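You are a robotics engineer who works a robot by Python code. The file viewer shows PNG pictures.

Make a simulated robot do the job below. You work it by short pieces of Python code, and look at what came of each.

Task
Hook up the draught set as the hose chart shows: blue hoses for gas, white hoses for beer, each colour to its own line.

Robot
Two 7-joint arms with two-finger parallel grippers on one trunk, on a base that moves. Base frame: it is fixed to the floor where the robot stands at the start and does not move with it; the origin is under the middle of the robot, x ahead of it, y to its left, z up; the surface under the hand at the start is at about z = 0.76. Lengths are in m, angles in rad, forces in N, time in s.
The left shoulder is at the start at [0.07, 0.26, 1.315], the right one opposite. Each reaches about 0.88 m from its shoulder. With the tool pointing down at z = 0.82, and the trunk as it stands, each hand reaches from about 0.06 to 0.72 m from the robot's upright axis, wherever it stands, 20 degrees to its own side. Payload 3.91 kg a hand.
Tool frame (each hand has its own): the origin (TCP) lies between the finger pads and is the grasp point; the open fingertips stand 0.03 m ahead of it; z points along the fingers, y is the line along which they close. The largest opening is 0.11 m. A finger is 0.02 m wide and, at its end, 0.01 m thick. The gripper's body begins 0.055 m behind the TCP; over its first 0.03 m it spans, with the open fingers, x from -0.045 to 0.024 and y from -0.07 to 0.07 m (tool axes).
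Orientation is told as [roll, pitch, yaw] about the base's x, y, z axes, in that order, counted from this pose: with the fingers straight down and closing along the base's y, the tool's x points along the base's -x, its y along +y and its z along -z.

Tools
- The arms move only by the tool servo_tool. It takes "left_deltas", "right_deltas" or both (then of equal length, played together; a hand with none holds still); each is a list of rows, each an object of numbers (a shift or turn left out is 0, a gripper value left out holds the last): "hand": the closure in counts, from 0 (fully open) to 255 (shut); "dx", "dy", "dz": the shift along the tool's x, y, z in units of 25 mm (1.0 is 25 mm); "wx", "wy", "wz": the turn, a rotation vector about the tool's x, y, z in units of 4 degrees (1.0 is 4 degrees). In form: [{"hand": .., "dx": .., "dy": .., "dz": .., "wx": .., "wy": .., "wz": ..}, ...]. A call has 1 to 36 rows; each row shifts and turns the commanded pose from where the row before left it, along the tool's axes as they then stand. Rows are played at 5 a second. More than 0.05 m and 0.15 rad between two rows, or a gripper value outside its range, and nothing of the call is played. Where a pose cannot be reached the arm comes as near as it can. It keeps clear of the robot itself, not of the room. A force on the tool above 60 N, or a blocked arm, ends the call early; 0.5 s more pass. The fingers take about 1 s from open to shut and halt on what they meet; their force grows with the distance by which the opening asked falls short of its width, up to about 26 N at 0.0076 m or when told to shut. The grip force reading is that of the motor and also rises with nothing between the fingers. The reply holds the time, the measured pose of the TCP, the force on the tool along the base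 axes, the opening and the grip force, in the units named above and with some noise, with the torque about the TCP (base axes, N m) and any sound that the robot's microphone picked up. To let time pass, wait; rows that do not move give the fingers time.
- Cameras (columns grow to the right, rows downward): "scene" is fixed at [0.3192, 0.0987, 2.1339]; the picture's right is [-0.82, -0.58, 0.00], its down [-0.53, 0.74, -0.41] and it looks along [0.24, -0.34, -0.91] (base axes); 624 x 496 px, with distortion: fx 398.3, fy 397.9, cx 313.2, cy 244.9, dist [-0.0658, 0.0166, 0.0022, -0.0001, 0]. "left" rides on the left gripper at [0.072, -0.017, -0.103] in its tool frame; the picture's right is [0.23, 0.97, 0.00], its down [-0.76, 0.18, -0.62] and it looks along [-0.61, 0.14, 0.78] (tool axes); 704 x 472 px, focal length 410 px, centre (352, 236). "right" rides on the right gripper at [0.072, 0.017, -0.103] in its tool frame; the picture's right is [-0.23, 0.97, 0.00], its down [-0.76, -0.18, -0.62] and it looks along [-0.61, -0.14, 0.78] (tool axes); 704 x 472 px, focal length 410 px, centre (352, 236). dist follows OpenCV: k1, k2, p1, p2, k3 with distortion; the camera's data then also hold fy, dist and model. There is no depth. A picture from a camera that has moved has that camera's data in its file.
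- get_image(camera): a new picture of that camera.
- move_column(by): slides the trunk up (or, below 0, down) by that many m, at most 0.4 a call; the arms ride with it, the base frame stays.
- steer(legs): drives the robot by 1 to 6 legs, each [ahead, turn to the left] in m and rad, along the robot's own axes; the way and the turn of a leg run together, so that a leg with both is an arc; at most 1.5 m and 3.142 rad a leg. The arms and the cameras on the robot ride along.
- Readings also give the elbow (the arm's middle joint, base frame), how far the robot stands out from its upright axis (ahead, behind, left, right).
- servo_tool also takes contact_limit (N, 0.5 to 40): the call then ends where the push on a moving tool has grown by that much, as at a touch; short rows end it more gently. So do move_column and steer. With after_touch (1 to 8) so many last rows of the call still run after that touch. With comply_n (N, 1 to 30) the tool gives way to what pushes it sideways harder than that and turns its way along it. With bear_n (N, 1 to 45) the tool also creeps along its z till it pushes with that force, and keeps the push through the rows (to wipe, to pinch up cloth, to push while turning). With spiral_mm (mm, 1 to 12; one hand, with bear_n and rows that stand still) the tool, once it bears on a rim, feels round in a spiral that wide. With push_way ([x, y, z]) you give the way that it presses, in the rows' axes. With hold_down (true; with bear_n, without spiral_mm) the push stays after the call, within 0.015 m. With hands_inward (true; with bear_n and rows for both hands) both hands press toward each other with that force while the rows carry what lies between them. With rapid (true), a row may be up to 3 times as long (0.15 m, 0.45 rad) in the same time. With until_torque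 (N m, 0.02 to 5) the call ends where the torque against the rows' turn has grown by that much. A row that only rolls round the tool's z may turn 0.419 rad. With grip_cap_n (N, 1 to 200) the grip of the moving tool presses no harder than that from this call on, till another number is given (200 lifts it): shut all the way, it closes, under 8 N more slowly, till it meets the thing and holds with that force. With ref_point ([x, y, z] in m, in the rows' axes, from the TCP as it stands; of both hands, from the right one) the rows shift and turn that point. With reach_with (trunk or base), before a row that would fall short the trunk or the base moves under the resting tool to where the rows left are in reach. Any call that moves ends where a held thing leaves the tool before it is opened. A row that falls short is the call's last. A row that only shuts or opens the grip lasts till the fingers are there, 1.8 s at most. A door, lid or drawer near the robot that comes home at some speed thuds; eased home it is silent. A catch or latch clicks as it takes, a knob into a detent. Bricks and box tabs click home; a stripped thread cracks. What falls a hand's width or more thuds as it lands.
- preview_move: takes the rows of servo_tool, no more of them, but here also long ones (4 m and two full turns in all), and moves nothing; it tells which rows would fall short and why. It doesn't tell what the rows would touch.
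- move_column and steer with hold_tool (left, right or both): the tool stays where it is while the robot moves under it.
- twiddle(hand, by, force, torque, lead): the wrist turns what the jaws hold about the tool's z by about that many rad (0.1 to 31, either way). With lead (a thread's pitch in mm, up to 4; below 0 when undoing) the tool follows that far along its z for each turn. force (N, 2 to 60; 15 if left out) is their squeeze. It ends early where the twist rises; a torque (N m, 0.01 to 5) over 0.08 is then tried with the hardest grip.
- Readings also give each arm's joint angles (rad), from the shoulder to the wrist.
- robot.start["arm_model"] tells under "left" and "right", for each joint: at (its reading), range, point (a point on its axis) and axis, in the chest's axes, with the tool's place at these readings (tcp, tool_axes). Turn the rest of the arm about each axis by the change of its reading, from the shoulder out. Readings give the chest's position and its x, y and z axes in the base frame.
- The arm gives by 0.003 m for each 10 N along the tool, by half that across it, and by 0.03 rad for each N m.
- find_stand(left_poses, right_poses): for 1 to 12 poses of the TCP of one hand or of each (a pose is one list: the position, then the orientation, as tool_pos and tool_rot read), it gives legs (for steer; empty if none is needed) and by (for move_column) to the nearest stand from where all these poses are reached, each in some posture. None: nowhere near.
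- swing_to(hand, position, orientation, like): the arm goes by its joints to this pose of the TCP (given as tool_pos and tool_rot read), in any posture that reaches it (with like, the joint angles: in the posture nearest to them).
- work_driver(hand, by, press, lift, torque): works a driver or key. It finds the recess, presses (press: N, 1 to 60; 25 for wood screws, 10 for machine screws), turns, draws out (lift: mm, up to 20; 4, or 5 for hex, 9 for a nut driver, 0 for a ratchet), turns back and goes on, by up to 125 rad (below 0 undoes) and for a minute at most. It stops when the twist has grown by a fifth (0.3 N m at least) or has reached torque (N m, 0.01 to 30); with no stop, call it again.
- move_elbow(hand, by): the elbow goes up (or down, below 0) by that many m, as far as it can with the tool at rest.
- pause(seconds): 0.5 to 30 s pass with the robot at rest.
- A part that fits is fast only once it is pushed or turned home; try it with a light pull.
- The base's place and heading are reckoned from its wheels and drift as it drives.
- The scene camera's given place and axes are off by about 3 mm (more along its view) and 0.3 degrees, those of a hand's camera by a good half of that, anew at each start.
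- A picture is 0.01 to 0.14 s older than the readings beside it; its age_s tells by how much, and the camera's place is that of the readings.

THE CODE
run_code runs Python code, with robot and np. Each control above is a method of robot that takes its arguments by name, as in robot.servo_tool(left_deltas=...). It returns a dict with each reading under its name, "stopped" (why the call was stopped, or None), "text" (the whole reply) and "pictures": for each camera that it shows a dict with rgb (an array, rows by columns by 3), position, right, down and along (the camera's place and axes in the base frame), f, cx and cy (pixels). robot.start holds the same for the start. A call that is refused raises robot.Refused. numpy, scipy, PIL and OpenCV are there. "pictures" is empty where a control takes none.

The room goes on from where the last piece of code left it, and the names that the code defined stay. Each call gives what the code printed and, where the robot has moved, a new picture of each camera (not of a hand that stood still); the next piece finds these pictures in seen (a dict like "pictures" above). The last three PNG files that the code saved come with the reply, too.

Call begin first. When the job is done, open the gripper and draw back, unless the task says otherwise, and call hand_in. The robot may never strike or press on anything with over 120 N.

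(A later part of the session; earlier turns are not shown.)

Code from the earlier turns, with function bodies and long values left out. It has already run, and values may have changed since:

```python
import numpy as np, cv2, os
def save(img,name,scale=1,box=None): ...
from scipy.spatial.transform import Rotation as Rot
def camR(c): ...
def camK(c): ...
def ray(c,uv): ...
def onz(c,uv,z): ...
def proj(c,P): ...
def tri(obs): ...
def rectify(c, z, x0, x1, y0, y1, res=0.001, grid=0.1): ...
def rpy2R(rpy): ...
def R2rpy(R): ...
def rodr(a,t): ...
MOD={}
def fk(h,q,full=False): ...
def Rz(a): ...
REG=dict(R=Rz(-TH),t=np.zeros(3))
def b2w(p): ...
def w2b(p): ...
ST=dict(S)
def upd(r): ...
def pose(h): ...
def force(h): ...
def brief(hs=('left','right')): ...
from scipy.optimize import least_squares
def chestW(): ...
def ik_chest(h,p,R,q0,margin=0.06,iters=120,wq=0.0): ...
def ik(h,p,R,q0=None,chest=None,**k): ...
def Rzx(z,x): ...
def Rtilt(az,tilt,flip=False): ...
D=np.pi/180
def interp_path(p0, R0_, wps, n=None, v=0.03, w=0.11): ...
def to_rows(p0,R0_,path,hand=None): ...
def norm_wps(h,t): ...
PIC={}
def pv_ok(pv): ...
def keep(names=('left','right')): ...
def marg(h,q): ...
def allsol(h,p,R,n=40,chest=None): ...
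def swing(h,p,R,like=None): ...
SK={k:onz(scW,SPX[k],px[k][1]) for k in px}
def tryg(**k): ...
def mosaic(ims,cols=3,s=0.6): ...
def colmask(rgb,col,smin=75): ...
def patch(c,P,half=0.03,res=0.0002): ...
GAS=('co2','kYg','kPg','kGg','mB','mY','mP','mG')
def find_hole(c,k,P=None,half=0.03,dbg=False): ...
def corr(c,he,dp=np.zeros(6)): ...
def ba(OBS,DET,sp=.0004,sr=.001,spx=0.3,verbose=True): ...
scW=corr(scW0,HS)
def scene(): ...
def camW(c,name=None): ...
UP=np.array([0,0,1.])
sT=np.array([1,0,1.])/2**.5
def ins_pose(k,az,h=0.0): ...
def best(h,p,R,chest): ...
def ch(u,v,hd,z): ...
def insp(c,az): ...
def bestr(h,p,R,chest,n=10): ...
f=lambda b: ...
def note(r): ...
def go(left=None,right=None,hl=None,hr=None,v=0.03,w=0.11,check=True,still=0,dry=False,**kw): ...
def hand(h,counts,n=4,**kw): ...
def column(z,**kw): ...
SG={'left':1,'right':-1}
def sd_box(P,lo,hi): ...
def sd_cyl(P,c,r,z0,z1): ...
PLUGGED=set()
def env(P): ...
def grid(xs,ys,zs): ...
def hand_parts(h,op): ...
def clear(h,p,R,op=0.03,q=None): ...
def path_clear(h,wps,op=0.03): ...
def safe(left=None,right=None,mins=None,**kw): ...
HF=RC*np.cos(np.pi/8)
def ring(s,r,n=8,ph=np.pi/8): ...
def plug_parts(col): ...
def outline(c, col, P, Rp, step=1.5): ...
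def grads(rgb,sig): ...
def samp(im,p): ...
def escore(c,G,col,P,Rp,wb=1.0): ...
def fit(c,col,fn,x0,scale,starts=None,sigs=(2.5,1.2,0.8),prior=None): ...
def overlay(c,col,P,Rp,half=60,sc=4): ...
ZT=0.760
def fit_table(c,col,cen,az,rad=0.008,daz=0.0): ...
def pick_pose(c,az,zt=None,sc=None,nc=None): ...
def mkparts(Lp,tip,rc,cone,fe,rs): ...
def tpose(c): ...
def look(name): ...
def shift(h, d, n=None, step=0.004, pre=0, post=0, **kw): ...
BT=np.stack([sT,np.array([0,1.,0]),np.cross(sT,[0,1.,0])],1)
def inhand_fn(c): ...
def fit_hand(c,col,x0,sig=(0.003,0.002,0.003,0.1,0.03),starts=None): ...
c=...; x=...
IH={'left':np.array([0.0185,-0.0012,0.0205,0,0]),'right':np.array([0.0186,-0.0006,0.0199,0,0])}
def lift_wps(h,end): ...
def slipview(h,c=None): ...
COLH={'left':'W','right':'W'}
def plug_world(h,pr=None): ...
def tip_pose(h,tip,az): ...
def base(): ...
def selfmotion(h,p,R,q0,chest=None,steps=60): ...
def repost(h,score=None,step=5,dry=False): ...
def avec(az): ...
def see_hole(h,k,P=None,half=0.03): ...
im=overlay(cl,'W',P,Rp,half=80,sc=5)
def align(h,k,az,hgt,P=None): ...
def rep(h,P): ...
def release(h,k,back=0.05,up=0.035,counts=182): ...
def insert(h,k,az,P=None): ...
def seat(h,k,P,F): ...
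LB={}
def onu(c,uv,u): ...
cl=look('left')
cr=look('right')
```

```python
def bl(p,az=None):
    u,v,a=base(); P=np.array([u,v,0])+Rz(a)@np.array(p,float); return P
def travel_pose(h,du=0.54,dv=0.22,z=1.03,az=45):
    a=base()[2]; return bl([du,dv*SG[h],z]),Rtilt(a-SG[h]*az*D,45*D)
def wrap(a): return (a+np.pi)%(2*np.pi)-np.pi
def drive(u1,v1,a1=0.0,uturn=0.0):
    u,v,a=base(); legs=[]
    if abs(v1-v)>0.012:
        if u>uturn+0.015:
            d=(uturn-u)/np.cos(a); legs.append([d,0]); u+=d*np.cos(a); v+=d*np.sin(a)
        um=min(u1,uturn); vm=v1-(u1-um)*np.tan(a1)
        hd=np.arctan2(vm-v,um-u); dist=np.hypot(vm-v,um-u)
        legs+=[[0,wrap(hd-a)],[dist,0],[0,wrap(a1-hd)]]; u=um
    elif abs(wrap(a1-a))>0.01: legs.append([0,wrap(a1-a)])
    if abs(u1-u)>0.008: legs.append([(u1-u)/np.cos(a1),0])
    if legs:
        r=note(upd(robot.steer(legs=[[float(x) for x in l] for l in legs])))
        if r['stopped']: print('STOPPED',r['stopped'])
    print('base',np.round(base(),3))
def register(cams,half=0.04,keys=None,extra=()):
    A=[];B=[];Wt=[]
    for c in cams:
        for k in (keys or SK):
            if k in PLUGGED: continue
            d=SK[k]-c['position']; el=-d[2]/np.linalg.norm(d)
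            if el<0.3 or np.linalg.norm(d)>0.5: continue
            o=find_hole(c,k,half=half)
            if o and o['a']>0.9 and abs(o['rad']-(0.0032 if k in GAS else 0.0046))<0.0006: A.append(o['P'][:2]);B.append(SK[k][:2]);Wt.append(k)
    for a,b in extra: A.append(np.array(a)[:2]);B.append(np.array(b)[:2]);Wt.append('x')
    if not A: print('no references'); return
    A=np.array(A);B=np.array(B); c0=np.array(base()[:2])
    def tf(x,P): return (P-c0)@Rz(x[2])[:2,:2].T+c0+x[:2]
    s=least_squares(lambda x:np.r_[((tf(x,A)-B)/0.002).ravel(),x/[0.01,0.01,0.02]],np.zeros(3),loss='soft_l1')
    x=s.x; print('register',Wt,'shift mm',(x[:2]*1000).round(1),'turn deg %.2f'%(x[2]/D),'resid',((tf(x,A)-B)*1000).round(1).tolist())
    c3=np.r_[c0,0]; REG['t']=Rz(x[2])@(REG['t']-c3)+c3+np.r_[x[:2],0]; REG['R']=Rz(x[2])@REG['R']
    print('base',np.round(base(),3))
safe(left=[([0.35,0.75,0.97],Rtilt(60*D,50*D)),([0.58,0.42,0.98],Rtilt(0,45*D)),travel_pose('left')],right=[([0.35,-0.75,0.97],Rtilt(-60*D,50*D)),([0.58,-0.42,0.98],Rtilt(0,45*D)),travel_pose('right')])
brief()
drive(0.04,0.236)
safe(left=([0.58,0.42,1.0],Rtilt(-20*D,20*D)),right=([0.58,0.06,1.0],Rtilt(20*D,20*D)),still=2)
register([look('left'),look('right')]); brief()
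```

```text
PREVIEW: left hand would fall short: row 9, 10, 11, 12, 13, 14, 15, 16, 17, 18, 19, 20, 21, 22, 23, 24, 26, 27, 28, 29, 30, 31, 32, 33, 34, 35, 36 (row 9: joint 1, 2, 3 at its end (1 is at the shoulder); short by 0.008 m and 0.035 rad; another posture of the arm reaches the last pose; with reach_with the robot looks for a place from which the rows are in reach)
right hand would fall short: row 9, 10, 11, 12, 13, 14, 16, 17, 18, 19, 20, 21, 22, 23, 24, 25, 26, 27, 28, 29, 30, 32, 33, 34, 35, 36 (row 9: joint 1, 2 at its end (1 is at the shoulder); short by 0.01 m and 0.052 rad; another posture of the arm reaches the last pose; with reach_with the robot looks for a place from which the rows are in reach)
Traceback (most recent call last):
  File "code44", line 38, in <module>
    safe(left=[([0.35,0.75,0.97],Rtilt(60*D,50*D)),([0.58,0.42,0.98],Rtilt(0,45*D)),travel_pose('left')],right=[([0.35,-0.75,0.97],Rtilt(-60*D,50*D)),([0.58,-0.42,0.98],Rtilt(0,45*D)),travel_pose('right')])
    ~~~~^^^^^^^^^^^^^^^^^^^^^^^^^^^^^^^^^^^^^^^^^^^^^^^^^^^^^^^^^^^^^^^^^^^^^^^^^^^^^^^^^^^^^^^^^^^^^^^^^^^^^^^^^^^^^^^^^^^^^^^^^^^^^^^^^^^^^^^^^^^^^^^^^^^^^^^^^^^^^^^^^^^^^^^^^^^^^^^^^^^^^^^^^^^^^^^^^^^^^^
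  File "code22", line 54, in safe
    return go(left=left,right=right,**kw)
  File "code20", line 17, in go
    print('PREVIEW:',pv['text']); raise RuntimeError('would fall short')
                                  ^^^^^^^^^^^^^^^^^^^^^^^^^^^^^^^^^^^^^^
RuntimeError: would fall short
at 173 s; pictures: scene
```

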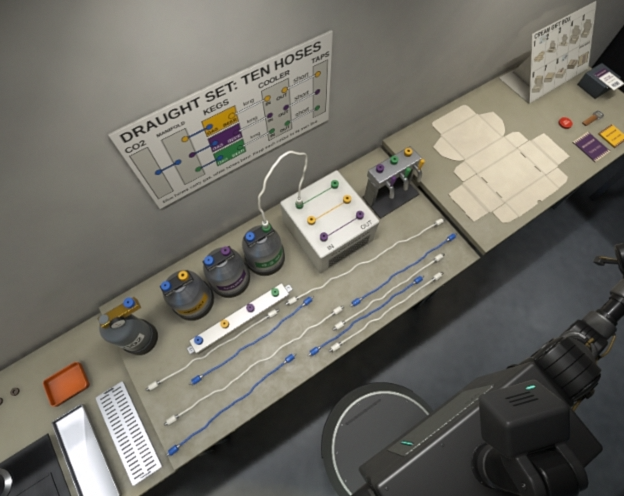

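```python
def swing_clear(h,q1):
    q0=np.array(ST[h+'_joint angles']); pc,Rc=chestW(); worst={}; P=[]
    for t in np.linspace(0,1,25):
        q=q0+(q1-q0)*t; p,R=fk(h,q); P.append(pc+Rc@p)
        for k,v in clear(h,pc+Rc@p,Rc@R,ST[h+'_opening'],q).items():
            if k not in worst or v[0]<worst[k][0]: worst[k]=v
    return worst,np.array(P)
brief()
for h in ('left','right'):
    s=SG[h]; p,R=np.array([0.40,0.70*s,1.0]),Rtilt(35*D*s,45*D)
    q,e=ik(h,p,R,[1.3,1.0,-1.6,1.4,-0.7,-0.7,1.9],margin=0.3); w,P=swing_clear(h,q); print(h,e,q.round(2),w,P.min(0),P.max(0))
    if e<1e-3 and min(v[0] for v in w.values())>0.08: swing(h,p,R,q)
safe(left=[([0.58,0.42,0.98],Rtilt(0,45*D)),travel_pose('left')],right=[([0.58,-0.42,0.98],Rtilt(0,45*D)),travel_pose('right')])
brief()
drive(0.04,0.236)
safe(left=([0.58,0.42,1.0],Rtilt(-20*D,20*D)),right=([0.58,0.06,1.0],Rtilt(20*D,20*D)),still=2)
register([look('left'),look('right')]); brief()
```

```text
left p [0.0502 0.8315 0.9989] z [-0.437  0.366 -0.821] x [ 0.628 -0.529 -0.57 ] F [-0.  -0.2 -1.2] open 0.0321 gf 0.0 q [ 2.97  2.48 -1.69  1.48 -0.9  -1.9   1.84] elb [0.02 0.52 1.05]
right p [ 0.0511 -0.8294  1.0008] z [-0.442 -0.364 -0.82 ] x [ 0.628  0.527 -0.573] F [ 0.2  0.2 -0.4] open 0.0321 gf 0.0 q [ 2.97  2.49 -1.66  1.49 -0.93 -1.92  1.85] elb [ 0.02 -0.51  1.05]
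t 173.3 stopped None chest z 1.3293
left 1.4543321774687556e-05 [ 1.07  1.68 -1.69  1.84 -0.27 -0.57  2.06] {'finger': (0.121, 'faucet'), 'body': (0.187, 'faucet'), 'cam': (0.225, 'faucet'), 'wrist': (0.213, 'faucet'), 'forearm': (0.281, 'faucet')} [0.0262 0.7    0.9985] [0.4025 0.9387 1.2452]
right 1.81047807671219e-05 [ 1.06  1.7  -1.71  1.84 -0.25 -0.57  2.06] {'finger': (0.212, 'table'), 'body': (0.262, 'table'), 'cam': (0.244, 'table'), 'wrist': (0.271, 'table'), 'forearm': (0.325, 'table')} [ 0.0302 -0.9357  0.9997] [ 0.4032 -0.7     1.2452]
left p [0.536  0.2268 1.0313] z [ 0.507 -0.497 -0.705] x [-0.5    0.497 -0.71 ] F [-0.4 -0.4 -0.2] open 0.0321 gf 0.1 q [ 1.33  1.   -1.68  2.05 -0.53 -0.36  1.56] elb [0.29 0.56 1.27]
right p [ 0.5389 -0.2132  1.0334] z [ 0.496  0.512 -0.702] x [-0.492 -0.5   -0.712] F [ 0.4 -1.1 -0.9] open 0.0321 gf 0.1 q [ 1.24  0.98 -1.55  2.05 -0.6  -0.37  1.55] elb [ 0.3  -0.56  1.26]
t 187.2 stopped None chest z 1.3306
base [ 0.045  0.229 -0.001]
register ['mB', 'mY', 'mP', 'mG', 'mY', 'mP', 'mG', 'iY'] shift mm [-5.5  1.7] turn deg -0.04 resid [[0.0, 0.1], [0.6, -0.1], [1.3, -0.4], [1.8, -1.2], [-1.2, -0.2], [-0.7, -0.0], [-0.2, 0.1], [-1.0, 2.5]]
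base [ 0.04   0.23  -0.002]
left p [0.5758 0.4181 0.9993] z [ 0.317 -0.12  -0.941] x [-0.884  0.322 -0.339] F [0.8 0.7 0. ] open 0.0321 gf 0.1 q [ 1.49  0.58 -1.74  1.92 -1.18 -0.42  2.5 ] elb [0.44 0.67 1.3 ]
right p [0.5747 0.062  0.9983] z [ 0.324  0.117 -0.939] x [-0.882 -0.321 -0.344] F [-0.3  0.8  0.7] open 0.0321 gf 0.0 q [ 1.43  0.55 -1.64  1.9  -1.26 -0.45  2.5 ] elb [ 0.44 -0.2   1.28]
t 199.9 stopped None chest z 1.3316
at 200 s; pictures: scene, right, left
```

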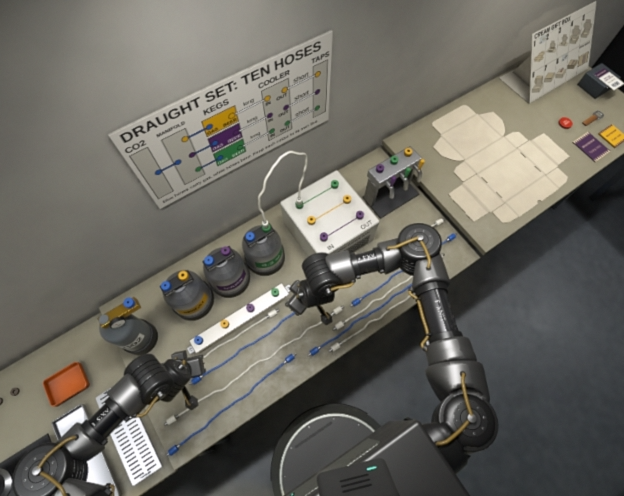

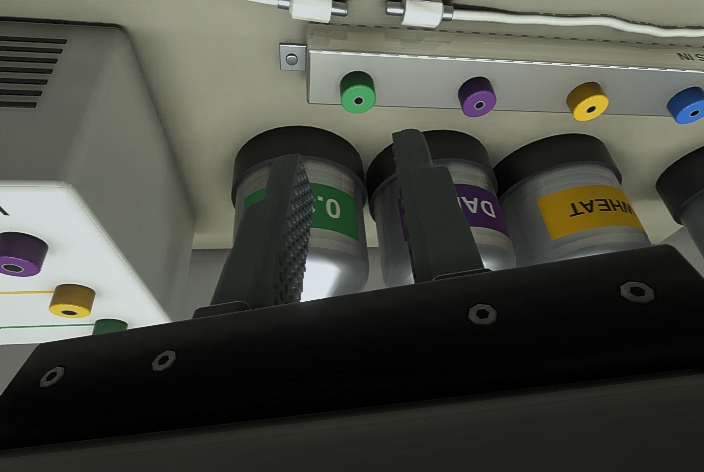

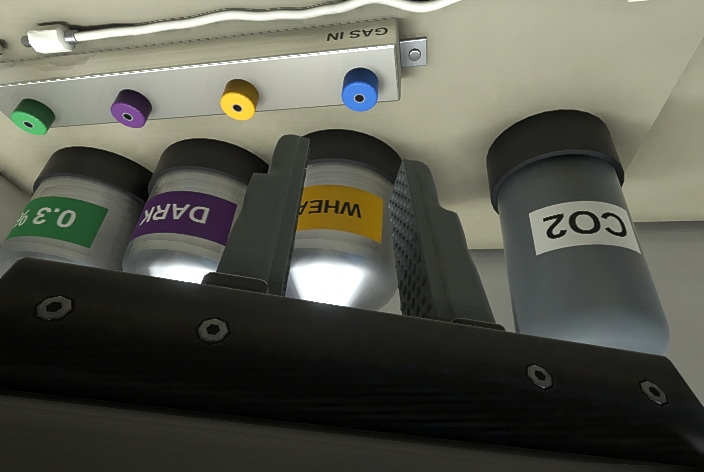

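```python
def hand_parts(h,op):
    s=-1 if h=='left' else 1; o=op/2
    f=np.r_[grid((-0.01,0.01),(-o-0.01,-o,o,o+0.01),(0.03,0.015,0)),grid((-0.011,0.011),(-o-0.018,-o,o,o+0.018),(-0.005,-0.03,-0.055))]
    b=np.r_[grid((-0.026,0,0.024),np.linspace(-0.07,0.07,7),(-0.055,-0.07,-0.085)),grid((-0.045,),(-0.025,0,0.025),(-0.055,-0.085))]
    cam=np.array([0.072,0.017*s,-0.103])+grid((-0.018,0,0.018),(-0.018,0,0.018),(-0.018,0,0.018))
    w=np.array([[0,0,-0.11],[0,0,-0.15],[0,0,-0.19]])
    return [('finger',f,0),('body',b,0),('cam',cam,0),('wrist',w,0.05)]
PIMS=[]
def hover_pick(h,cen,az,hgt=0.035,back=0.03):
    p,R=pick_pose(cen,az)
    safe(**{h:[(p+UP*0.09-back*avec(base()[2]),Rtilt(az,0,True)),(p+UP*hgt,R)],('hl' if h=='left' else 'hr'):182},still=2)
def grasp(h,col,cen,az,rad=0.011,daz=0.3,minscore=0.9):
    c=look(h); x,s,im=fit_table(c,col,cen,az,rad,daz); PIMS.append(im); print(h,'plug',x[:2],round(x[2]/D,1),'score %.2f'%s)
    if s<minscore: raise RuntimeError('poor fit')
    p,R=pick_pose(x[:2],x[2]); safe(**{h:(p+UP*0.013,R),('hl' if h=='left' else 'hr'):190},v=0.012,w=0.06,still=3,mins=dict(body=0.002))
    c=look(h); x,s,im=fit_table(c,col,x[:2],x[2],0.002); print(h,'plug',x[:2],round(x[2]/D,1),'score %.2f'%s)
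    if s<minscore: PIMS.append(im); raise RuntimeError('poor fit')
    p,R=pick_pose(x[:2],x[2]); go(**{h:(p+UP*0.005,R)},v=0.005,still=2,contact_limit=4.0)
    r=shift(h,-UP*0.012,step=0.0012,contact_limit=3.0)
    c=look(h); dz=pose(h)[0][2]-p[2]; print('touch dz mm %.1f'%(dz*1000),r['stopped'] is not None)
    if r['stopped'] is None or dz>0.003: raise RuntimeError('no clean touch')
    shift(h,UP*0.0008,n=1); hand(h,255,3)
    c=look(h); x,s,im=fit_table(c,col,x[:2],x[2],0.002); p,R=c['pose']
    loc=BT.T@R.T@(np.array([x[0],x[1],ZT+HF])-p); ax=BT.T@R.T@Rz(x[2])[:,0]
    # depth from the touch, direction from the picture
    cam=BT.T@R.T@(c['position']-p); n0=0.5*(loc[2]+0.0200); loc2=cam+(loc-cam)*(n0-cam[2])/(loc[2]-cam[2])
    IH[h]=np.r_[loc2,0,0]; COLH[h]=col; PIMS.append(im)
    print('in hand',loc,loc2,ax,'opening',ST[h+'_opening'],'score %.2f'%s)
    if not 0.0165<ST[h+'_opening']<0.019: raise RuntimeError('odd opening')
def upright(h,hgt=0.035,inw=0.02):
    p,R=pose(h); s=R@sT; az=np.arctan2(s[1],s[0]); s=avec(az)
    cen=p+R@(BT@IH[h][:3]); R2=Rtilt(az,0,True); p2=cen+UP*hgt-s*inw-R2@(BT@IH[h][:3])
    safe(**{h:[(p+UP*0.008,R),(p2,R2)]},mins=dict(finger=-0.002,body=0.002),v=0.015,w=0.08,still=2)
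def showp():
    global PIMS
    if PIMS: save(np.hstack([cv2.resize(i,(300,300),interpolation=cv2.INTER_AREA) for i in PIMS]),'a.png')
    PIMS=[]
safe(left=([0.55,0.52,0.95],Rtilt(-60*D,10*D)))
column(1.34)
try:
    hover_pick('right',(0.606,0.012),-82*D); brief()
    grasp('right','B',(0.606,0.012),-82*D)
finally: showp()
brief()
```

```text
left p [0.5501 0.5218 0.9591] z [ 0.09  -0.15  -0.985] x [-0.493  0.852 -0.175] F [-0.2 -0.1  0.2] open 0.0321 gf 0.2 q [ 1.48  0.78 -1.87  1.79 -1.05 -0.14  1.5 ] elb [0.4  0.74 1.3 ]
right p [0.604  0.0309 0.8243] z [ 0.096 -0.704 -0.704] x [ 0.101 -0.697  0.71 ] F [0.1 0.4 0.5] open 0.0321 gf 0.1 q [ 1.01 -0.31 -1.66  0.02 -1.25 -0.86  0.29] elb [0.41 0.12 1.15]
t 208.8 stopped None chest z 1.3406
right plug [0.6093 0.0112] -82.2 score 1.30
right plug [0.609  0.0112] -82.5 score 1.19
  >> stopped in row 6 (right hand): the force on the tool changed by as much as was asked; the commanded pose now lies on the row's line, as far along as the tool got
touch dz mm -1.6 True
in hand [ 0.0187 -0.0005  0.0194] [ 0.0188 -0.0005  0.0197] [1.     0.0049 0.0014] opening 0.0177 score 1.02
left p [0.5502 0.5217 0.9604] z [ 0.09  -0.15  -0.985] x [-0.493  0.852 -0.175] F [0.3 0.6 0.6] open 0.0321 gf 0.1 q [ 1.48  0.78 -1.87  1.79 -1.05 -0.13  1.5 ] elb [0.4  0.74 1.31]
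right p [0.6076 0.03   0.7887] z [ 0.091 -0.702 -0.706] x [ 0.091 -0.7    0.708] F [-0.2 -0.1 -0.6] open 0.0177 gf 26.0 q [ 0.9  -0.14 -1.19  0.3  -0.92 -1.35 -0.06] elb [0.41 0.05 1.11]
t 215.1 stopped None chest z 1.3393
at 215 s; pictures: scene, right, left, a.png
```

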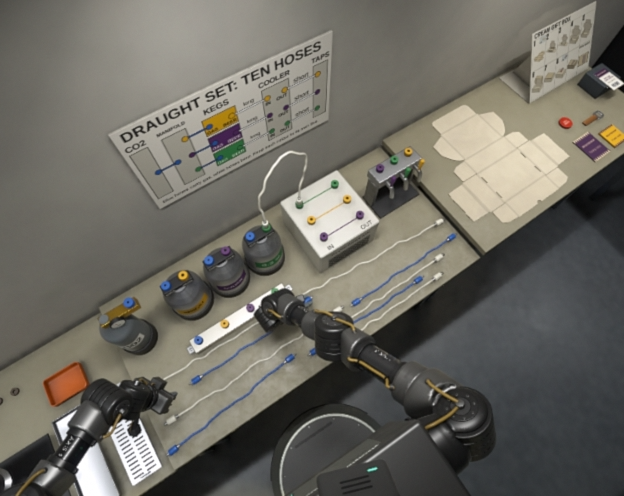

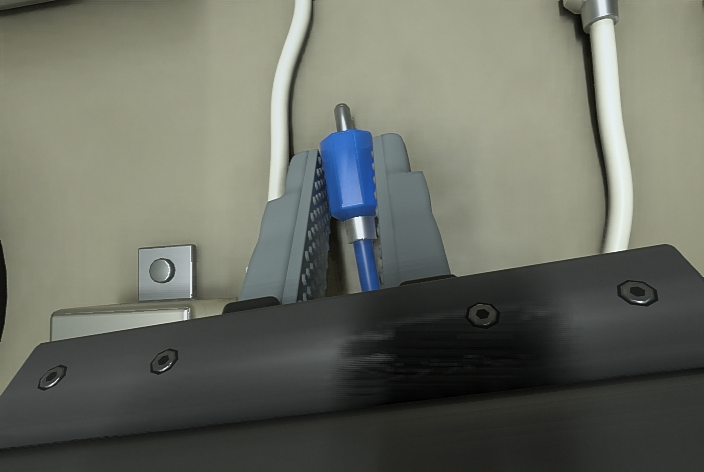

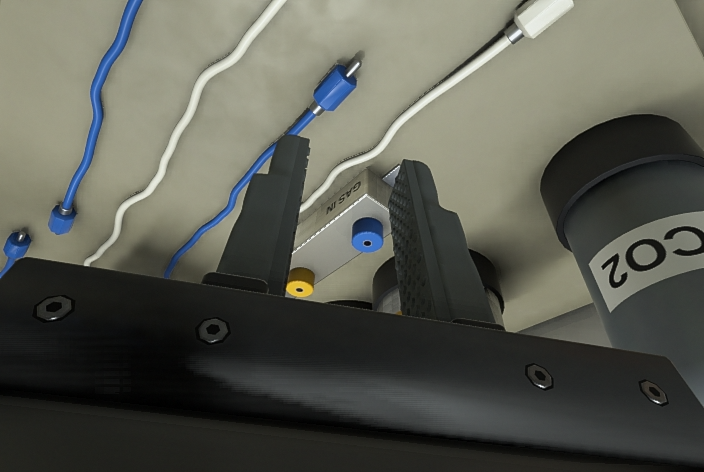

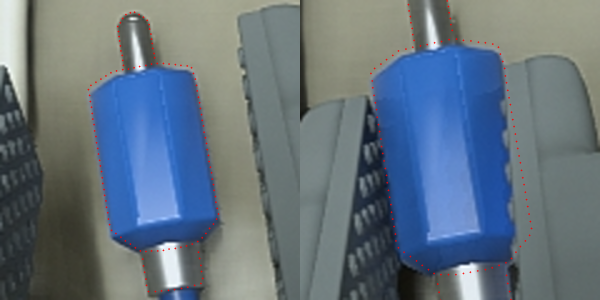

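```python
upright('right'); brief(('right',)); repost('right',dry=True)
c=look('left'); x,s,im=fit_table(c,'B',(0.575,0.4665),91*D,0.02,0.3); print(x,s); PIMS.append(im); XL=x
showp()
```

```text
CLEARANCE right {'body': (0.001, 'mG')}
Traceback (most recent call last):
  File "code47", line 2, in <module>
    upright('right'); brief(('right',)); repost('right',dry=True)
    ~~~~~~~^^^^^^^^^
  File "code46", line 34, in upright
    safe(**{h:[(p+UP*0.008,R),(p2,R2)]},mins=dict(finger=-0.002,body=0.002),v=0.015,w=0.08,still=2)
    ~~~~^^^^^^^^^^^^^^^^^^^^^^^^^^^^^^^^^^^^^^^^^^^^^^^^^^^^^^^^^^^^^^^^^^^^^^^^^^^^^^^^^^^^^^^^^^^
  File "code22", line 53, in safe
    if bad: print('CLEARANCE',h,bad); raise RuntimeError('too close')
                                      ^^^^^^^^^^^^^^^^^^^^^^^^^^^^^^^
RuntimeError: too close
at 215 s; pictures: none, as the robot has not moved
```

```python
def upright(h,hgt=0.035,inw=0.02,du=0.0,first=0.012):
    p,R=pose(h); s=R@sT; az=np.arctan2(s[1],s[0]); s=avec(az); e=np.array([du,0,0])
    cen=p+R@(BT@IH[h][:3]); R2=Rtilt(az,0,True); p2=cen+UP*hgt-s*inw+e-R2@(BT@IH[h][:3])
    safe(**{h:[(p+UP*first+e*0.4,R),(p2,R2)]},mins=dict(finger=-0.002,body=0.002),v=0.015,w=0.08,still=2)
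upright('right',du=-0.02); brief(('right',)); repost('right',dry=True)
c=look('left'); x,s,im=fit_table(c,'B',(0.575,0.4665),91*D,0.02,0.3); print(x,s); PIMS.append(im); XL=x
showp()
```

```text
right p [0.5867 0.0298 0.832 ] z [-0.     0.002 -1.   ] x [ 0.128 -0.992 -0.002] F [-0.7  0.1 -0.5] open 0.0177 gf 26.1 q [ 0.56 -0.07  0.25  1.06 -1.48 -1.76 -0.4 ] elb [ 0.33 -0.01  1.03]
t 218.3 stopped None chest z 1.3388
repost 32 -> 16 [ 0.38 -0.05 -0.1   1.36 -0.02 -1.74 -1.58] [ 0.28 -0.    1.  ]
[0.574  0.4674 1.5865] 1.2552706671005869
at 218 s; pictures: scene, right, a.png
```

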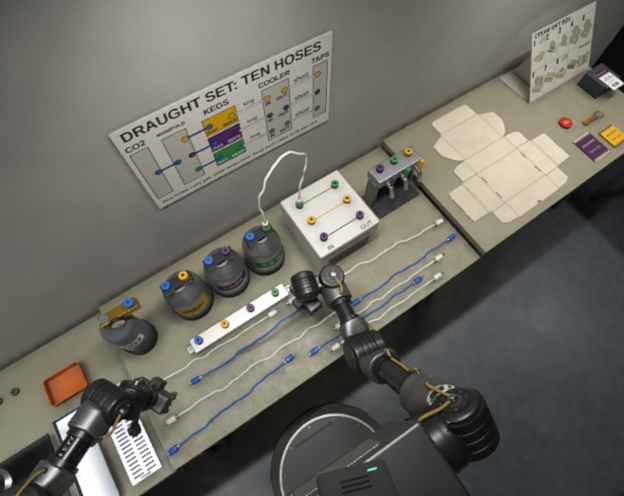

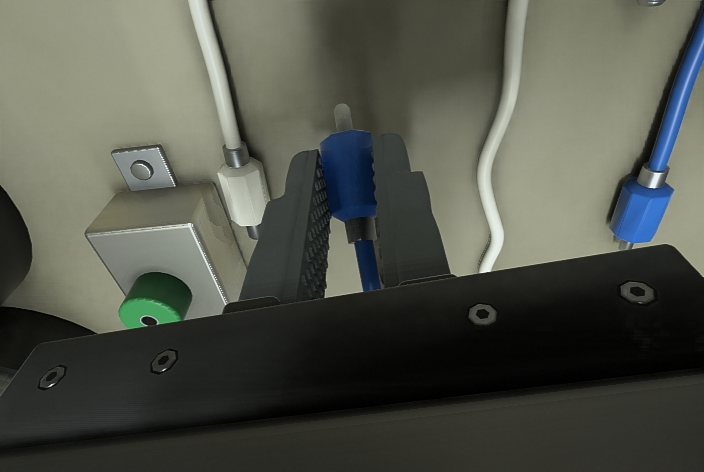

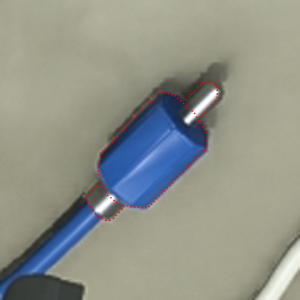

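```python
try:
    hover_pick('left',XL[:2],XL[2]); 
    grasp('left','B',XL[:2],XL[2],rad=0.005,daz=0)
finally: showp()
brief()
```

```text
left plug [0.5748 0.4681] 93.3 score 1.10
PREVIEW: left hand would fall short: row 2, 3 (row 2: joint 3, 5 at its end (1 is at the shoulder); short by 0.007 m and 0.017 rad; another posture of the arm reaches the last pose; with reach_with the robot looks for a place from which the rows are in reach)
Traceback (most recent call last):
  File "code49", line 4, in <module>
    grasp('left','B',XL[:2],XL[2],rad=0.005,daz=0)
    ~~~~~^^^^^^^^^^^^^^^^^^^^^^^^^^^^^^^^^^^^^^^^^
  File "code46", line 16, in grasp
    p,R=pick_pose(x[:2],x[2]); safe(**{h:(p+UP*0.013,R),('hl' if h=='left' else 'hr'):190},v=0.012,w=0.06,still=3,mins=dict(body=0.002))
                               ~~~~^^^^^^^^^^^^^^^^^^^^^^^^^^^^^^^^^^^^^^^^^^^^^^^^^^^^^^^^^^^^^^^^^^^^^^^^^^^^^^^^^^^^^^^^^^^^^^^^^^^^^
  File "code22", line 54, in safe
    return go(left=left,right=right,**kw)
  File "code20", line 17, in go
    print('PREVIEW:',pv['text']); raise RuntimeError('would fall short')
                                  ^^^^^^^^^^^^^^^^^^^^^^^^^^^^^^^^^^^^^^
RuntimeError: would fall short
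at 222 s; pictures: scene, left, a.png
```

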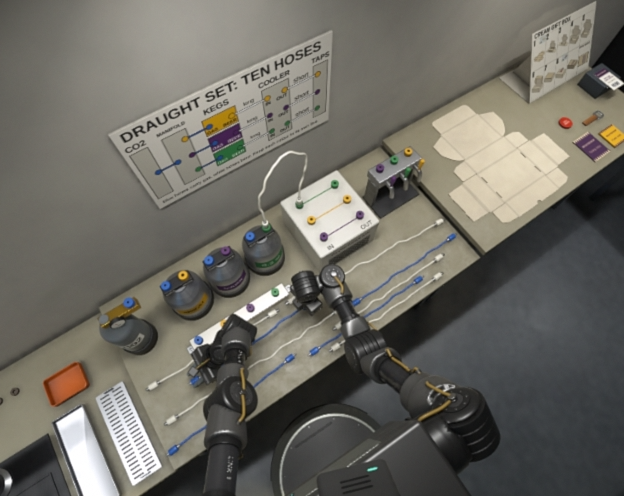

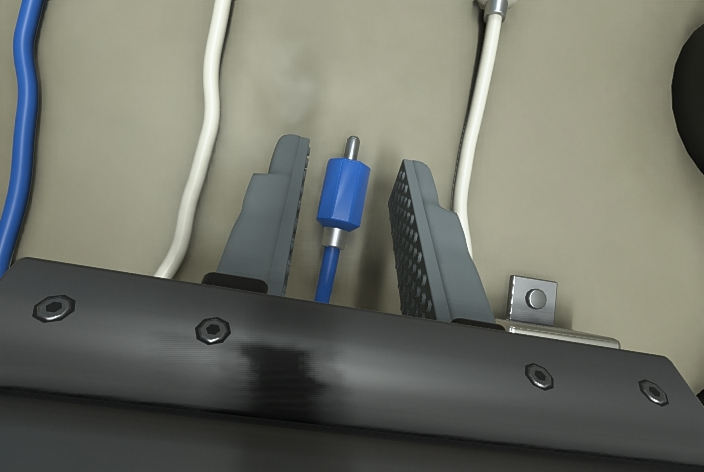

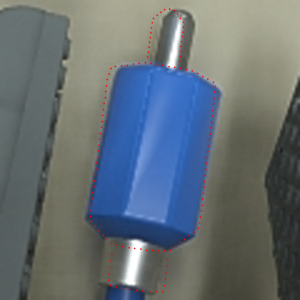

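```python
def fit_table(c,col,cen,az,rad=0.008,daz=0.0):
    fn=lambda x:(np.array([x[0],x[1],ZT+HF]),Rz(x[2]))
    g=np.arange(-rad,rad+1e-9,0.0016)/0.001
    st=[np.array([a,b,k]) for a in g for b in g for k in ([0.] if daz==0 else np.arange(-daz,daz+1e-6,0.15)/0.04)]
    x,s=fit(c,col,fn,[cen[0],cen[1],az],[0.001,0.001,0.04],st)
    for dz in (-0.04,0.04,0.0):
        x2,s2=fit(c,col,fn,x+[0,0,dz],[0.001,0.001,0.04],None,sigs=(1.2,0.8))
        if s2>s: x,s=x2,s2
    return x,s,overlay(c,col,*fn(x))
brief(('left',))
column(1.30,hold_tool='both'); brief()
try:
    grasp('left','B',XL[:2],XL[2],rad=0.005,daz=0)
finally: showp()
brief()
```

```text
left p [0.5745 0.447  0.8239] z [-0.008  0.701 -0.713] x [-0.008  0.713  0.701] F [-0.1 -0.1 -0.1] open 0.0321 gf 0.0 q [ 1.04 -0.34 -2.53  0.23 -1.46  0.04  0.87] elb [0.4  0.35 1.14]
t 222.2 stopped None chest z 1.3393
left p [0.5755 0.4476 0.8255] z [-0.005  0.708 -0.707] x [-0.012  0.707  0.708] F [-0.1  0.7  0.2] open 0.0321 gf 0.1 q [ 1.27 -0.26 -2.54  0.76 -1.46  0.09  1.18] elb [0.45 0.38 1.17]
right p [0.5859 0.0306 0.8334] z [-0.     0.002 -1.   ] x [ 0.128 -0.992 -0.002] F [0.1 0.  0.6] open 0.0177 gf 26.1 q [ 0.55 -0.23  0.49  1.25 -1.37 -2.01 -0.69] elb [0.33 0.04 1.  ]
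t 224.6 stopped None chest z 1.3014
left plug [0.5761 0.4702] 89.3 score 1.23
left plug [0.5752 0.4698] 89.0 score 1.17
  >> stopped in row 9 (left hand): the force on the tool changed by as much as was asked; the commanded pose now lies on the row's line, as far along as the tool got
touch dz mm -0.3 True
in hand [ 0.0188 -0.0013  0.0196] [ 0.0188 -0.0013  0.0198] [ 1.      0.0083 -0.003 ] opening 0.0177 score 1.01
left p [0.5762 0.4512 0.789 ] z [ 0.013  0.705 -0.709] x [0.013 0.709 0.705] F [-0.5  0.5  0.6] open 0.0177 gf 25.9 q [ 1.13 -0.29 -2.57  0.51 -1.43  0.06  1.02] elb [0.42 0.37 1.13]
right p [0.586  0.0305 0.8329] z [-0.     0.002 -1.   ] x [ 0.129 -0.992 -0.002] F [-0.5 -0.7 -1. ] open 0.0177 gf 26.1 q [ 0.55 -0.23  0.49  1.25 -1.37 -2.   -0.69] elb [0.33 0.04 1.  ]
t 231.2 stopped None chest z 1.3015
at 231 s; pictures: scene, left, a.png
```

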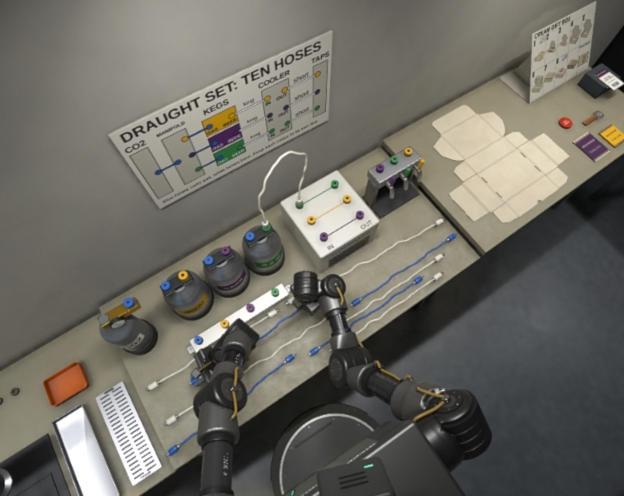

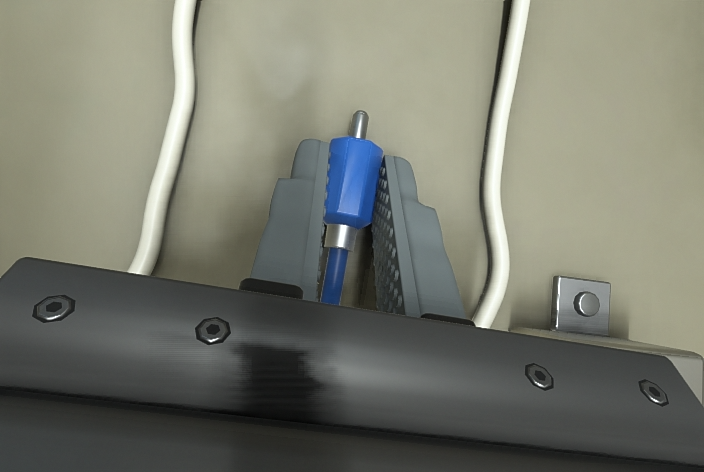

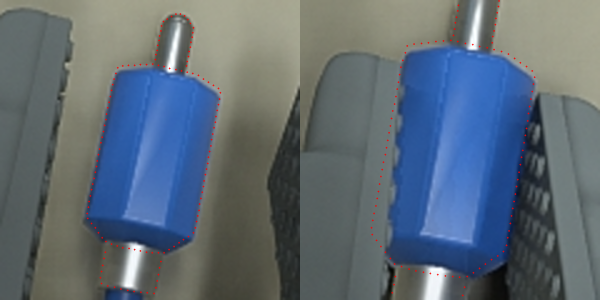

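```python
def cen_pose(h,cen,R): return np.array(cen,float)-R@(BT@IH[h][:3]),R
def plug_cen(h): p,R=pose(h); return p+R@(BT@IH[h][:3])
upright('left',du=-0.015)
print(plug_cen('left'),plug_cen('right'))
Wl=[cen_pose('left',[0.57,0.42,0.87],Rtilt(-80*D,15*D)),cen_pose('left',[0.60,0.37,0.93],Rtilt(-60*D,45*D))]
Wr=[cen_pose('right',[0.585,0.04,0.85],Rtilt(75*D,15*D)),cen_pose('right',[0.61,0.08,0.91],Rtilt(25*D,45*D))]
safe(left=Wl,right=Wr,v=0.02,w=0.08); brief()
repost('right',dry=True)
```

```text
[0.5599 0.4484 0.8029] [0.5864 0.0312 0.805 ]
PREVIEW: right hand would fall short: row 17, 18, 19, 20 (row 17: the arm would meet the robot's body; short by 0.004 m and 0.07 rad; another posture of the arm reaches the last pose; with reach_with the robot looks for a place from which the rows are in reach)
Traceback (most recent call last):
  File "code51", line 8, in <module>
    safe(left=Wl,right=Wr,v=0.02,w=0.08); brief()
    ~~~~^^^^^^^^^^^^^^^^^^^^^^^^^^^^^^^^
  File "code22", line 54, in safe
    return go(left=left,right=right,**kw)
  File "code20", line 17, in go
    print('PREVIEW:',pv['text']); raise RuntimeError('would fall short')
                                  ^^^^^^^^^^^^^^^^^^^^^^^^^^^^^^^^^^^^^^
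RuntimeError: would fall short
at 234 s; pictures: scene, left
```

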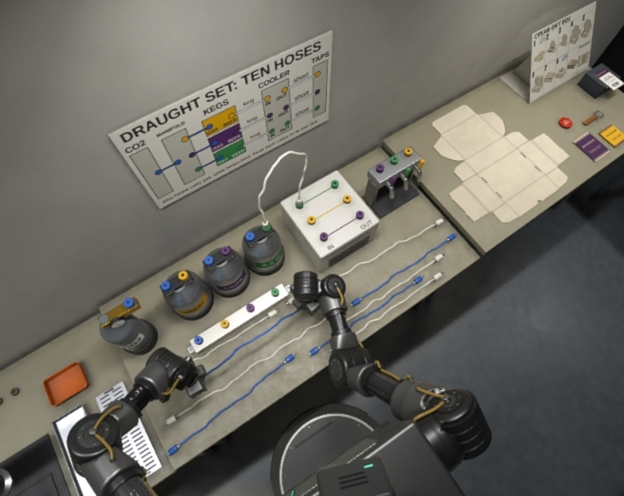

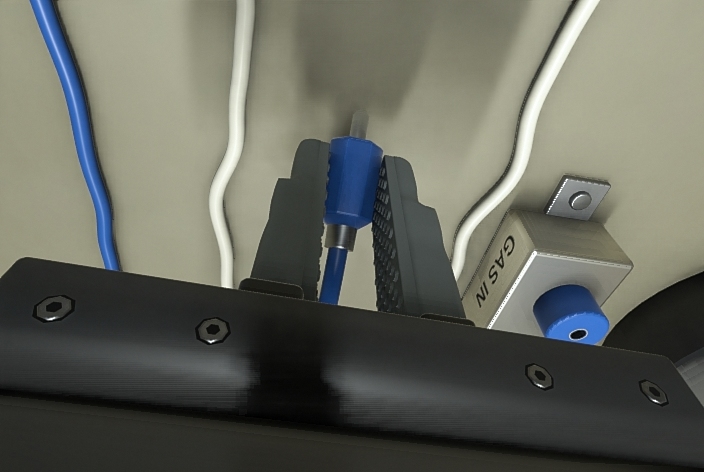

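```python
QOUT=np.array([1.15,0.7,-1.4,1.5,-0.7,-0.4,1.4])
def swing_sim(h,p,R,seed=QOUT,mg=0.3):
    q,e=ik(h,p,R,seed,margin=mg)
    if e>1e-3: q,e=ik(h,p,R,seed,margin=0.1)
    w,P=swing_clear(h,q); o='left' if h=='right' else 'right'
    dist=np.linalg.norm(P-plug_cen(o),axis=1)
    print(h,'e %.4f'%e,q.round(2),{k:v for k,v in w.items() if v[0]<0.05},'box',P.min(0).round(3),P.max(0).round(3),'max dist %.3f'%dist.max())
    return q,e,w,dist.max()
safe(left=cen_pose('left',[0.57,0.40,0.88],Rtilt(-80*D,15*D)),right=cen_pose('right',[0.58,0.06,0.86],Rtilt(75*D,15*D)),v=0.02,w=0.08); brief()
for cen,az,tl in (([0.60,0.09,0.92],25,45),([0.58,0.08,0.90],60,30),([0.58,0.06,0.88],75,15)):
    swing_sim('right',*cen_pose('right',cen,Rtilt(az*D,tl*D)))
```

```text
left p [0.5713 0.4091 0.9066] z [ 0.039 -0.258 -0.965] x [-0.16   0.952 -0.261] F [-0.1  1.4 -0.3] open 0.0177 gf 26.1 q [ 1.47  0.54 -1.92  1.66 -0.93 -0.04  1.26] elb [0.45 0.66 1.26]
right p [0.5772 0.0527 0.8867] z [ 0.066  0.246 -0.967] x [-0.246 -0.935 -0.254] F [ 0.4 -0.5 -0.3] open 0.0177 gf 25.6 q [ 0.37 -0.18  0.06  1.66  0.16 -1.97 -1.46] elb [0.27 0.04 0.96]
t 237.9 stopped None chest z 1.3017
right e 0.0000 [ 0.97  0.71 -1.4   2.01 -0.63 -0.91  1.75] {} box [0.577 0.044 0.887] [0.697 0.13  1.059] max dist 0.383
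right e 0.0000 [ 1.15  0.71 -1.46  1.8  -0.93 -0.3   1.4 ] {} box [0.572 0.047 0.887] [0.733 0.179 1.084] max dist 0.384
right e 0.0000 [ 1.28  0.57 -1.57  1.6  -1.16 -0.17  1.22] {} box [0.577 0.052 0.887] [0.737 0.229 1.074] max dist 0.358
at 238 s; pictures: scene, right, left
```

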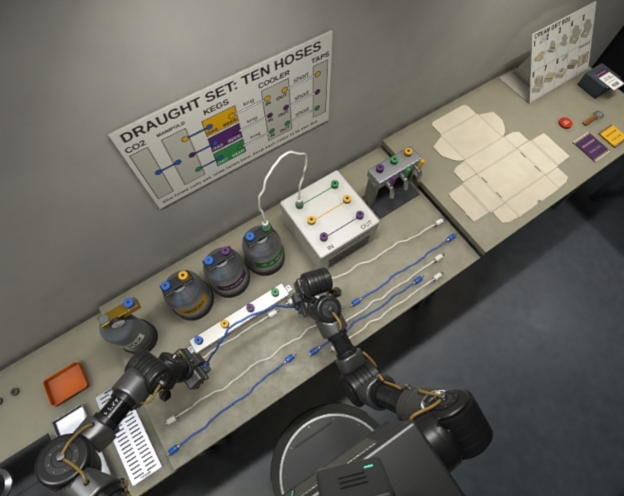

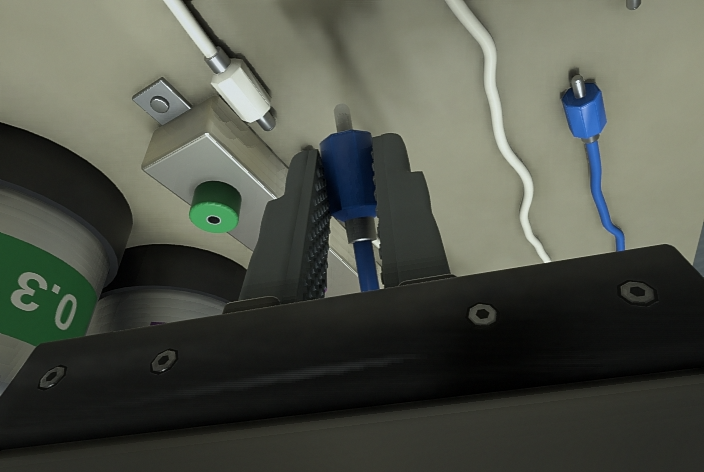

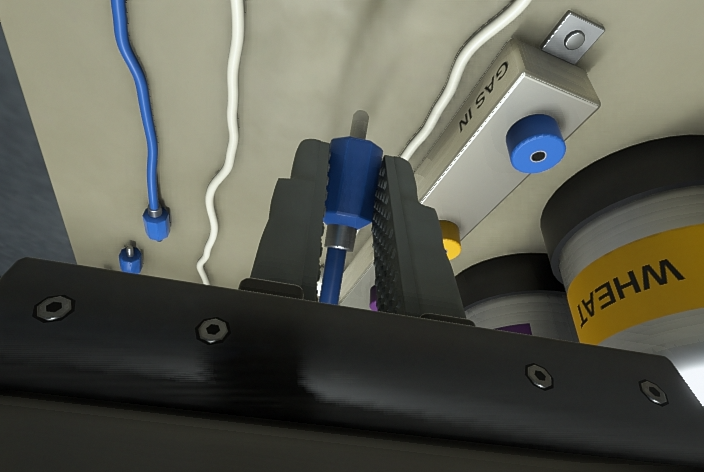

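```python
def plan_swing(h,p1,R1,q1,N=7,wp=40.,wo=2.0):
    q0=np.array(ST[h+'_joint angles']); pc,Rc=chestW(); p0,R0_=pose(h); r=MOD[h]['rng']
    ts=np.linspace(0,1,N+1)[1:-1]; rv=Rot.from_matrix(R0_.T@R1).as_rotvec()
    des=[(Rc.T@(p0+(p1-p0)*t-pc),Rc.T@R0_@Rot.from_rotvec(rv*t).as_matrix()) for t in ts]
    lo=np.tile(r[:,0]+0.08,N-1); hi=np.tile(r[:,1]-0.08,N-1); lo[1::7]=np.maximum(lo[1::7],-0.15)
    def res(x):
        Q=np.r_[[q0],x.reshape(-1,7),[q1]]; o=[np.diff(Q,axis=0).ravel()]
        for q,(p,R) in zip(Q[1:-1],des):
            pp,RR=fk(h,q); o+=[wp*(pp-p),wo*Rot.from_matrix(RR@R.T).as_rotvec()]
        return np.concatenate(o)
    x0=np.clip(np.array([q0+(q1-q0)*t for t in ts]).ravel(),lo+1e-3,hi-1e-3)
    s=least_squares(res,x0,bounds=(lo,hi),max_nfev=40)
    Q=np.r_[[q0],s.x.reshape(-1,7),[q1]]; worst={}; dev=0; o='left' if h=='right' else 'right'; md=0; ang=0
    for i in range(N):
        for t in (0.25,0.5,0.75,1):
            q=Q[i]+(Q[i+1]-Q[i])*t; p,R=fk(h,q); p=pc+Rc@p; R=Rc@R; tt=(i+t)/N
            dev=max(dev,np.linalg.norm(p-(p0+(p1-p0)*tt))); md=max(md,np.linalg.norm(p-pose(o)[0]))
            ang=max(ang,np.linalg.norm(Rot.from_matrix(R.T@R0_@Rot.from_rotvec(rv*tt).as_matrix()).as_rotvec()))
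            for k,v in clear(h,p,R,ST[h+'_opening'],q).items():
                if k not in worst or v[0]<worst[k][0]: worst[k]=v
    print(h,'dev %.3f ang %.0f maxstep %.2f other %.3f'%(dev,ang/D,np.abs(np.diff(Q,axis=0)).max(),md),{k:v for k,v in worst.items() if v[0]<0.05})
    return Q,dev,min(v[0] for v in worst.values())
def run_swing(h,Q):
    pc,Rc=chestW()
    for q in Q[1:]:
        p,R=fk(h,q); r=swing(h,pc+Rc@p,Rc@R,q)
        if r['stopped']: raise RuntimeError(r['stopped'])
def elbow_out(h,p=None,R=None,run=True):
    p0,R0_=pose(h); p=p0 if p is None else np.array(p); R=R0_ if R is None else R
    q,e=ik(h,p,R,QOUT,margin=0.3)
    if e>1e-3: q,e=ik(h,p,R,QOUT,margin=0.1)
    if e>1e-3: raise RuntimeError('no ik')
    Q,dev,cl=plan_swing(h,p,R,q)
    if run and dev<0.05 and cl>0.025: run_swing(h,Q)
    elif run: raise RuntimeError('swing not run')
    return Q
safe(left=cen_pose('left',[0.60,0.35,0.93],Rtilt(-60*D,45*D)),v=0.02,w=0.08)
Q=elbow_out('right',*cen_pose('right',[0.60,0.09,0.92],Rtilt(25*D,45*D)),run=False); print(Q.round(2))
```

```text
right dev 0.014 ang 21 maxstep 0.70 other 0.320 {}
[[ 0.38 -0.17  0.06  1.67  0.16 -1.98 -1.46]
 [ 0.34 -0.15 -0.01  1.74  0.12 -1.92 -1.24]
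 [ 0.29 -0.15 -0.03  1.82 -0.01 -1.84 -0.96]
 [ 0.23 -0.13 -0.05  1.9  -0.23 -1.7  -0.57]
 [ 0.19  0.09 -0.23  1.98 -0.46 -1.45  0.03]
 [ 0.32  0.44 -0.54  2.01 -0.63 -1.15  0.73]
 [ 0.62  0.66 -0.95  2.01 -0.68 -0.97  1.3 ]
 [ 0.98  0.72 -1.4   2.01 -0.65 -0.9   1.77]]
at 240 s; pictures: scene, left
```

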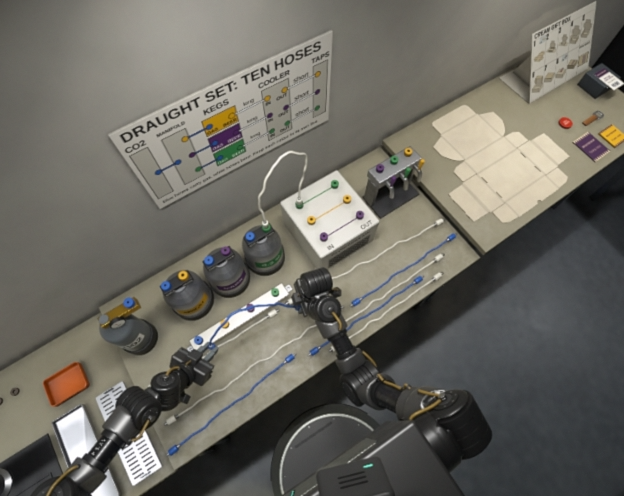

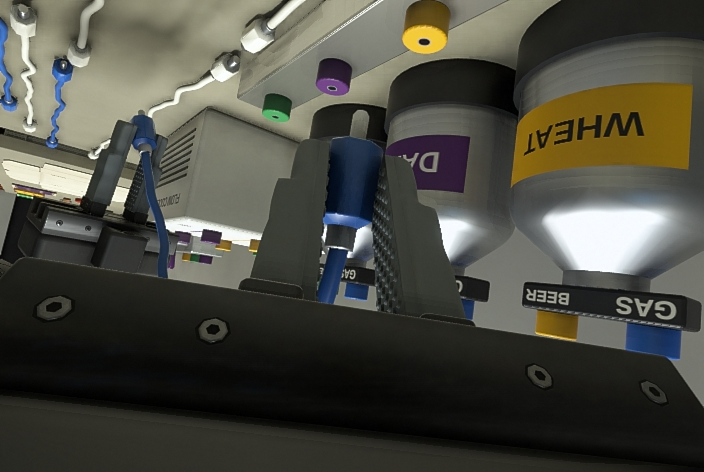

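```python
run_swing('right',Q); brief()
safe(left=cen_pose('left',[0.60,0.36,1.03],Rtilt(-50*D,45*D)),right=cen_pose('right',[0.58,0.12,0.95],Rtilt(20*D,45*D)),v=0.02,w=0.08)
drive(0.065,base()[1],-14*D); column(1.26,hold_tool='both'); brief()
```

```text
left p [0.5904 0.3675 0.9492] z [ 0.36  -0.609 -0.707] x [-0.351  0.614 -0.708] F [ 0.4 -0.8 -0.5] open 0.0177 gf 26.0 q [ 1.28  0.76 -1.74  1.85 -0.45 -0.24  1.36] elb [0.39 0.73 1.21]
right p [0.5829 0.0818 0.9388] z [ 0.642  0.301 -0.705] x [-0.638 -0.3   -0.709] F [-1.  -0.1  0.3] open 0.0177 gf 25.9 q [ 0.98  0.72 -1.41  2.01 -0.62 -0.91  1.74] elb [ 0.36 -0.25  1.14]
t 249.2 stopped None chest z 1.3018
base [ 0.063  0.229 -0.236]
left p [0.6276 0.2392 1.0495] z [ 0.32  -0.632 -0.706] x [-0.32   0.629 -0.708] F [0.2 0.9 0.2] open 0.0177 gf 26.3 q [ 1.56  0.81 -1.65  2.1  -0.75 -0.33  1.85] elb [0.53 0.64 1.26]
right p [ 0.542  -0.009   0.9709] z [ 0.7    0.075 -0.71 ] x [-0.706 -0.079 -0.704] F [-0.3 -0.3 -0.6] open 0.0177 gf 26.2 q [ 1.2   0.52 -1.4   2.16 -1.38 -1.    2.63] elb [ 0.35 -0.28  1.15]
t 255.2 stopped None chest z 1.2639
at 255 s; pictures: scene, right, left
```

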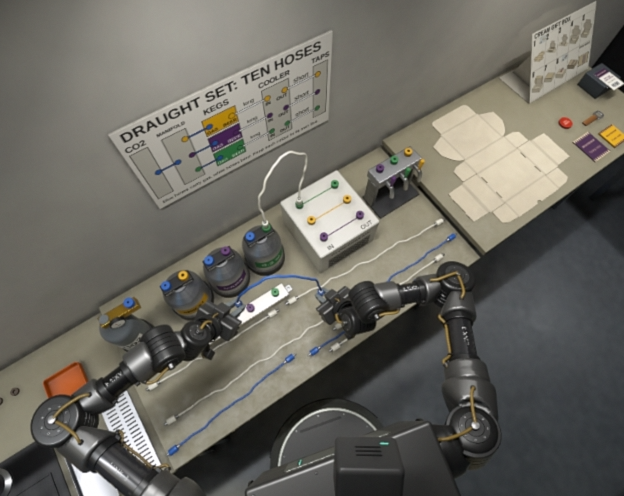

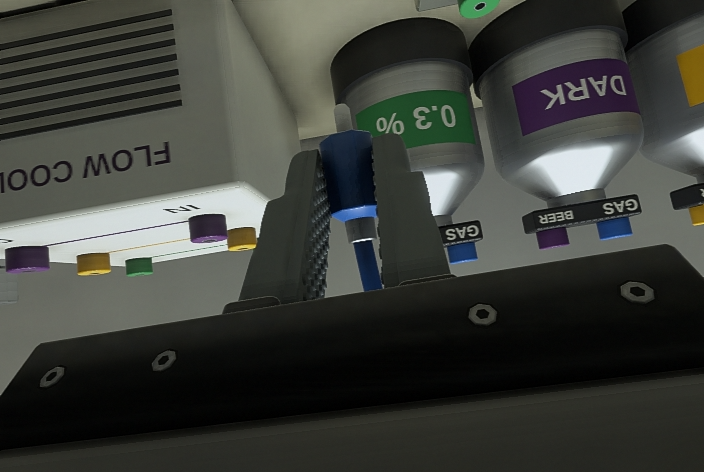

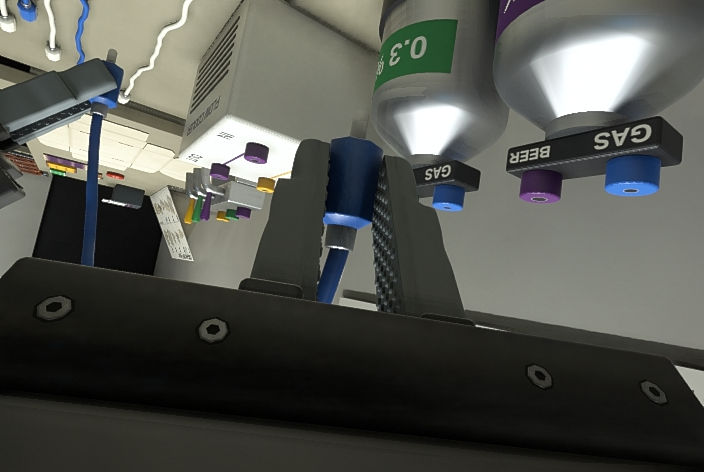

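```python
def hover_pose(h,k,az,hgt=0.022,back=0.012): return tip_pose(h,SK[k]+UP*hgt-avec(az)*back,az)
def slip(h):
    c=look(h); PIMS.append(slipview(h,c))
safe(left=cen_pose('left',[0.72,0.20,1.04],Rtilt(-55*D,45*D)),right=[cen_pose('right',[0.63,0.08,0.90],Rtilt(0,45*D)),hover_pose('right','mG',0)],v=0.02,w=0.08,still=3)
slip('left'); slip('right')
try:
    ok,P=insert('right','mG',0.0)
    if ok: release('right','mG',back=0.07,up=0.03)
finally: showp()
brief()
```

```text
right mG hole [ 1.7  1.8 -0.8] rad 3.26 a 1.00 tip-hole [-13.3  -3.9  20. ]
right mG hole [ 0.3  2.6 -0.8] rad 3.35 a 1.00 tip-hole [1.6 1.3 7.1]
right mG hole [ 1.3  3.2 -0.8] rad 3.33 a 1.00 tip-hole [-0.9  0.3  7.2]
  >> stopped in row 7 (right hand): the force on the tool changed by as much as was asked; the commanded pose now lies on the row's line, as far along as the tool got
tip-hole [-0.8 -0.6 -1.3] F [-0.2 -0.3  0.6] M [ 0.   -0.01 -0.01]
ON THE RIM
left p [0.7113 0.2178 1.0587] z [ 0.406 -0.579 -0.707] x [-0.408  0.578 -0.707] F [ 0.2  1.5 -0.7] open 0.0177 gf 25.7 q [ 1.59  0.68 -1.64  1.82 -0.77 -0.29  1.87] elb [0.55 0.6  1.27]
right p [0.6639 0.0987 0.8574] z [ 0.707  0.003 -0.707] x [-0.707 -0.    -0.707] F [-0.4  1.   1. ] open 0.0177 gf 26.3 q [ 1.2   0.13 -1.75  1.44 -0.66 -0.95  2.22] elb [ 0.4  -0.14  1.12]
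t 264.4 stopped None chest z 1.2616
at 265 s; pictures: scene, right, left, a.png
```

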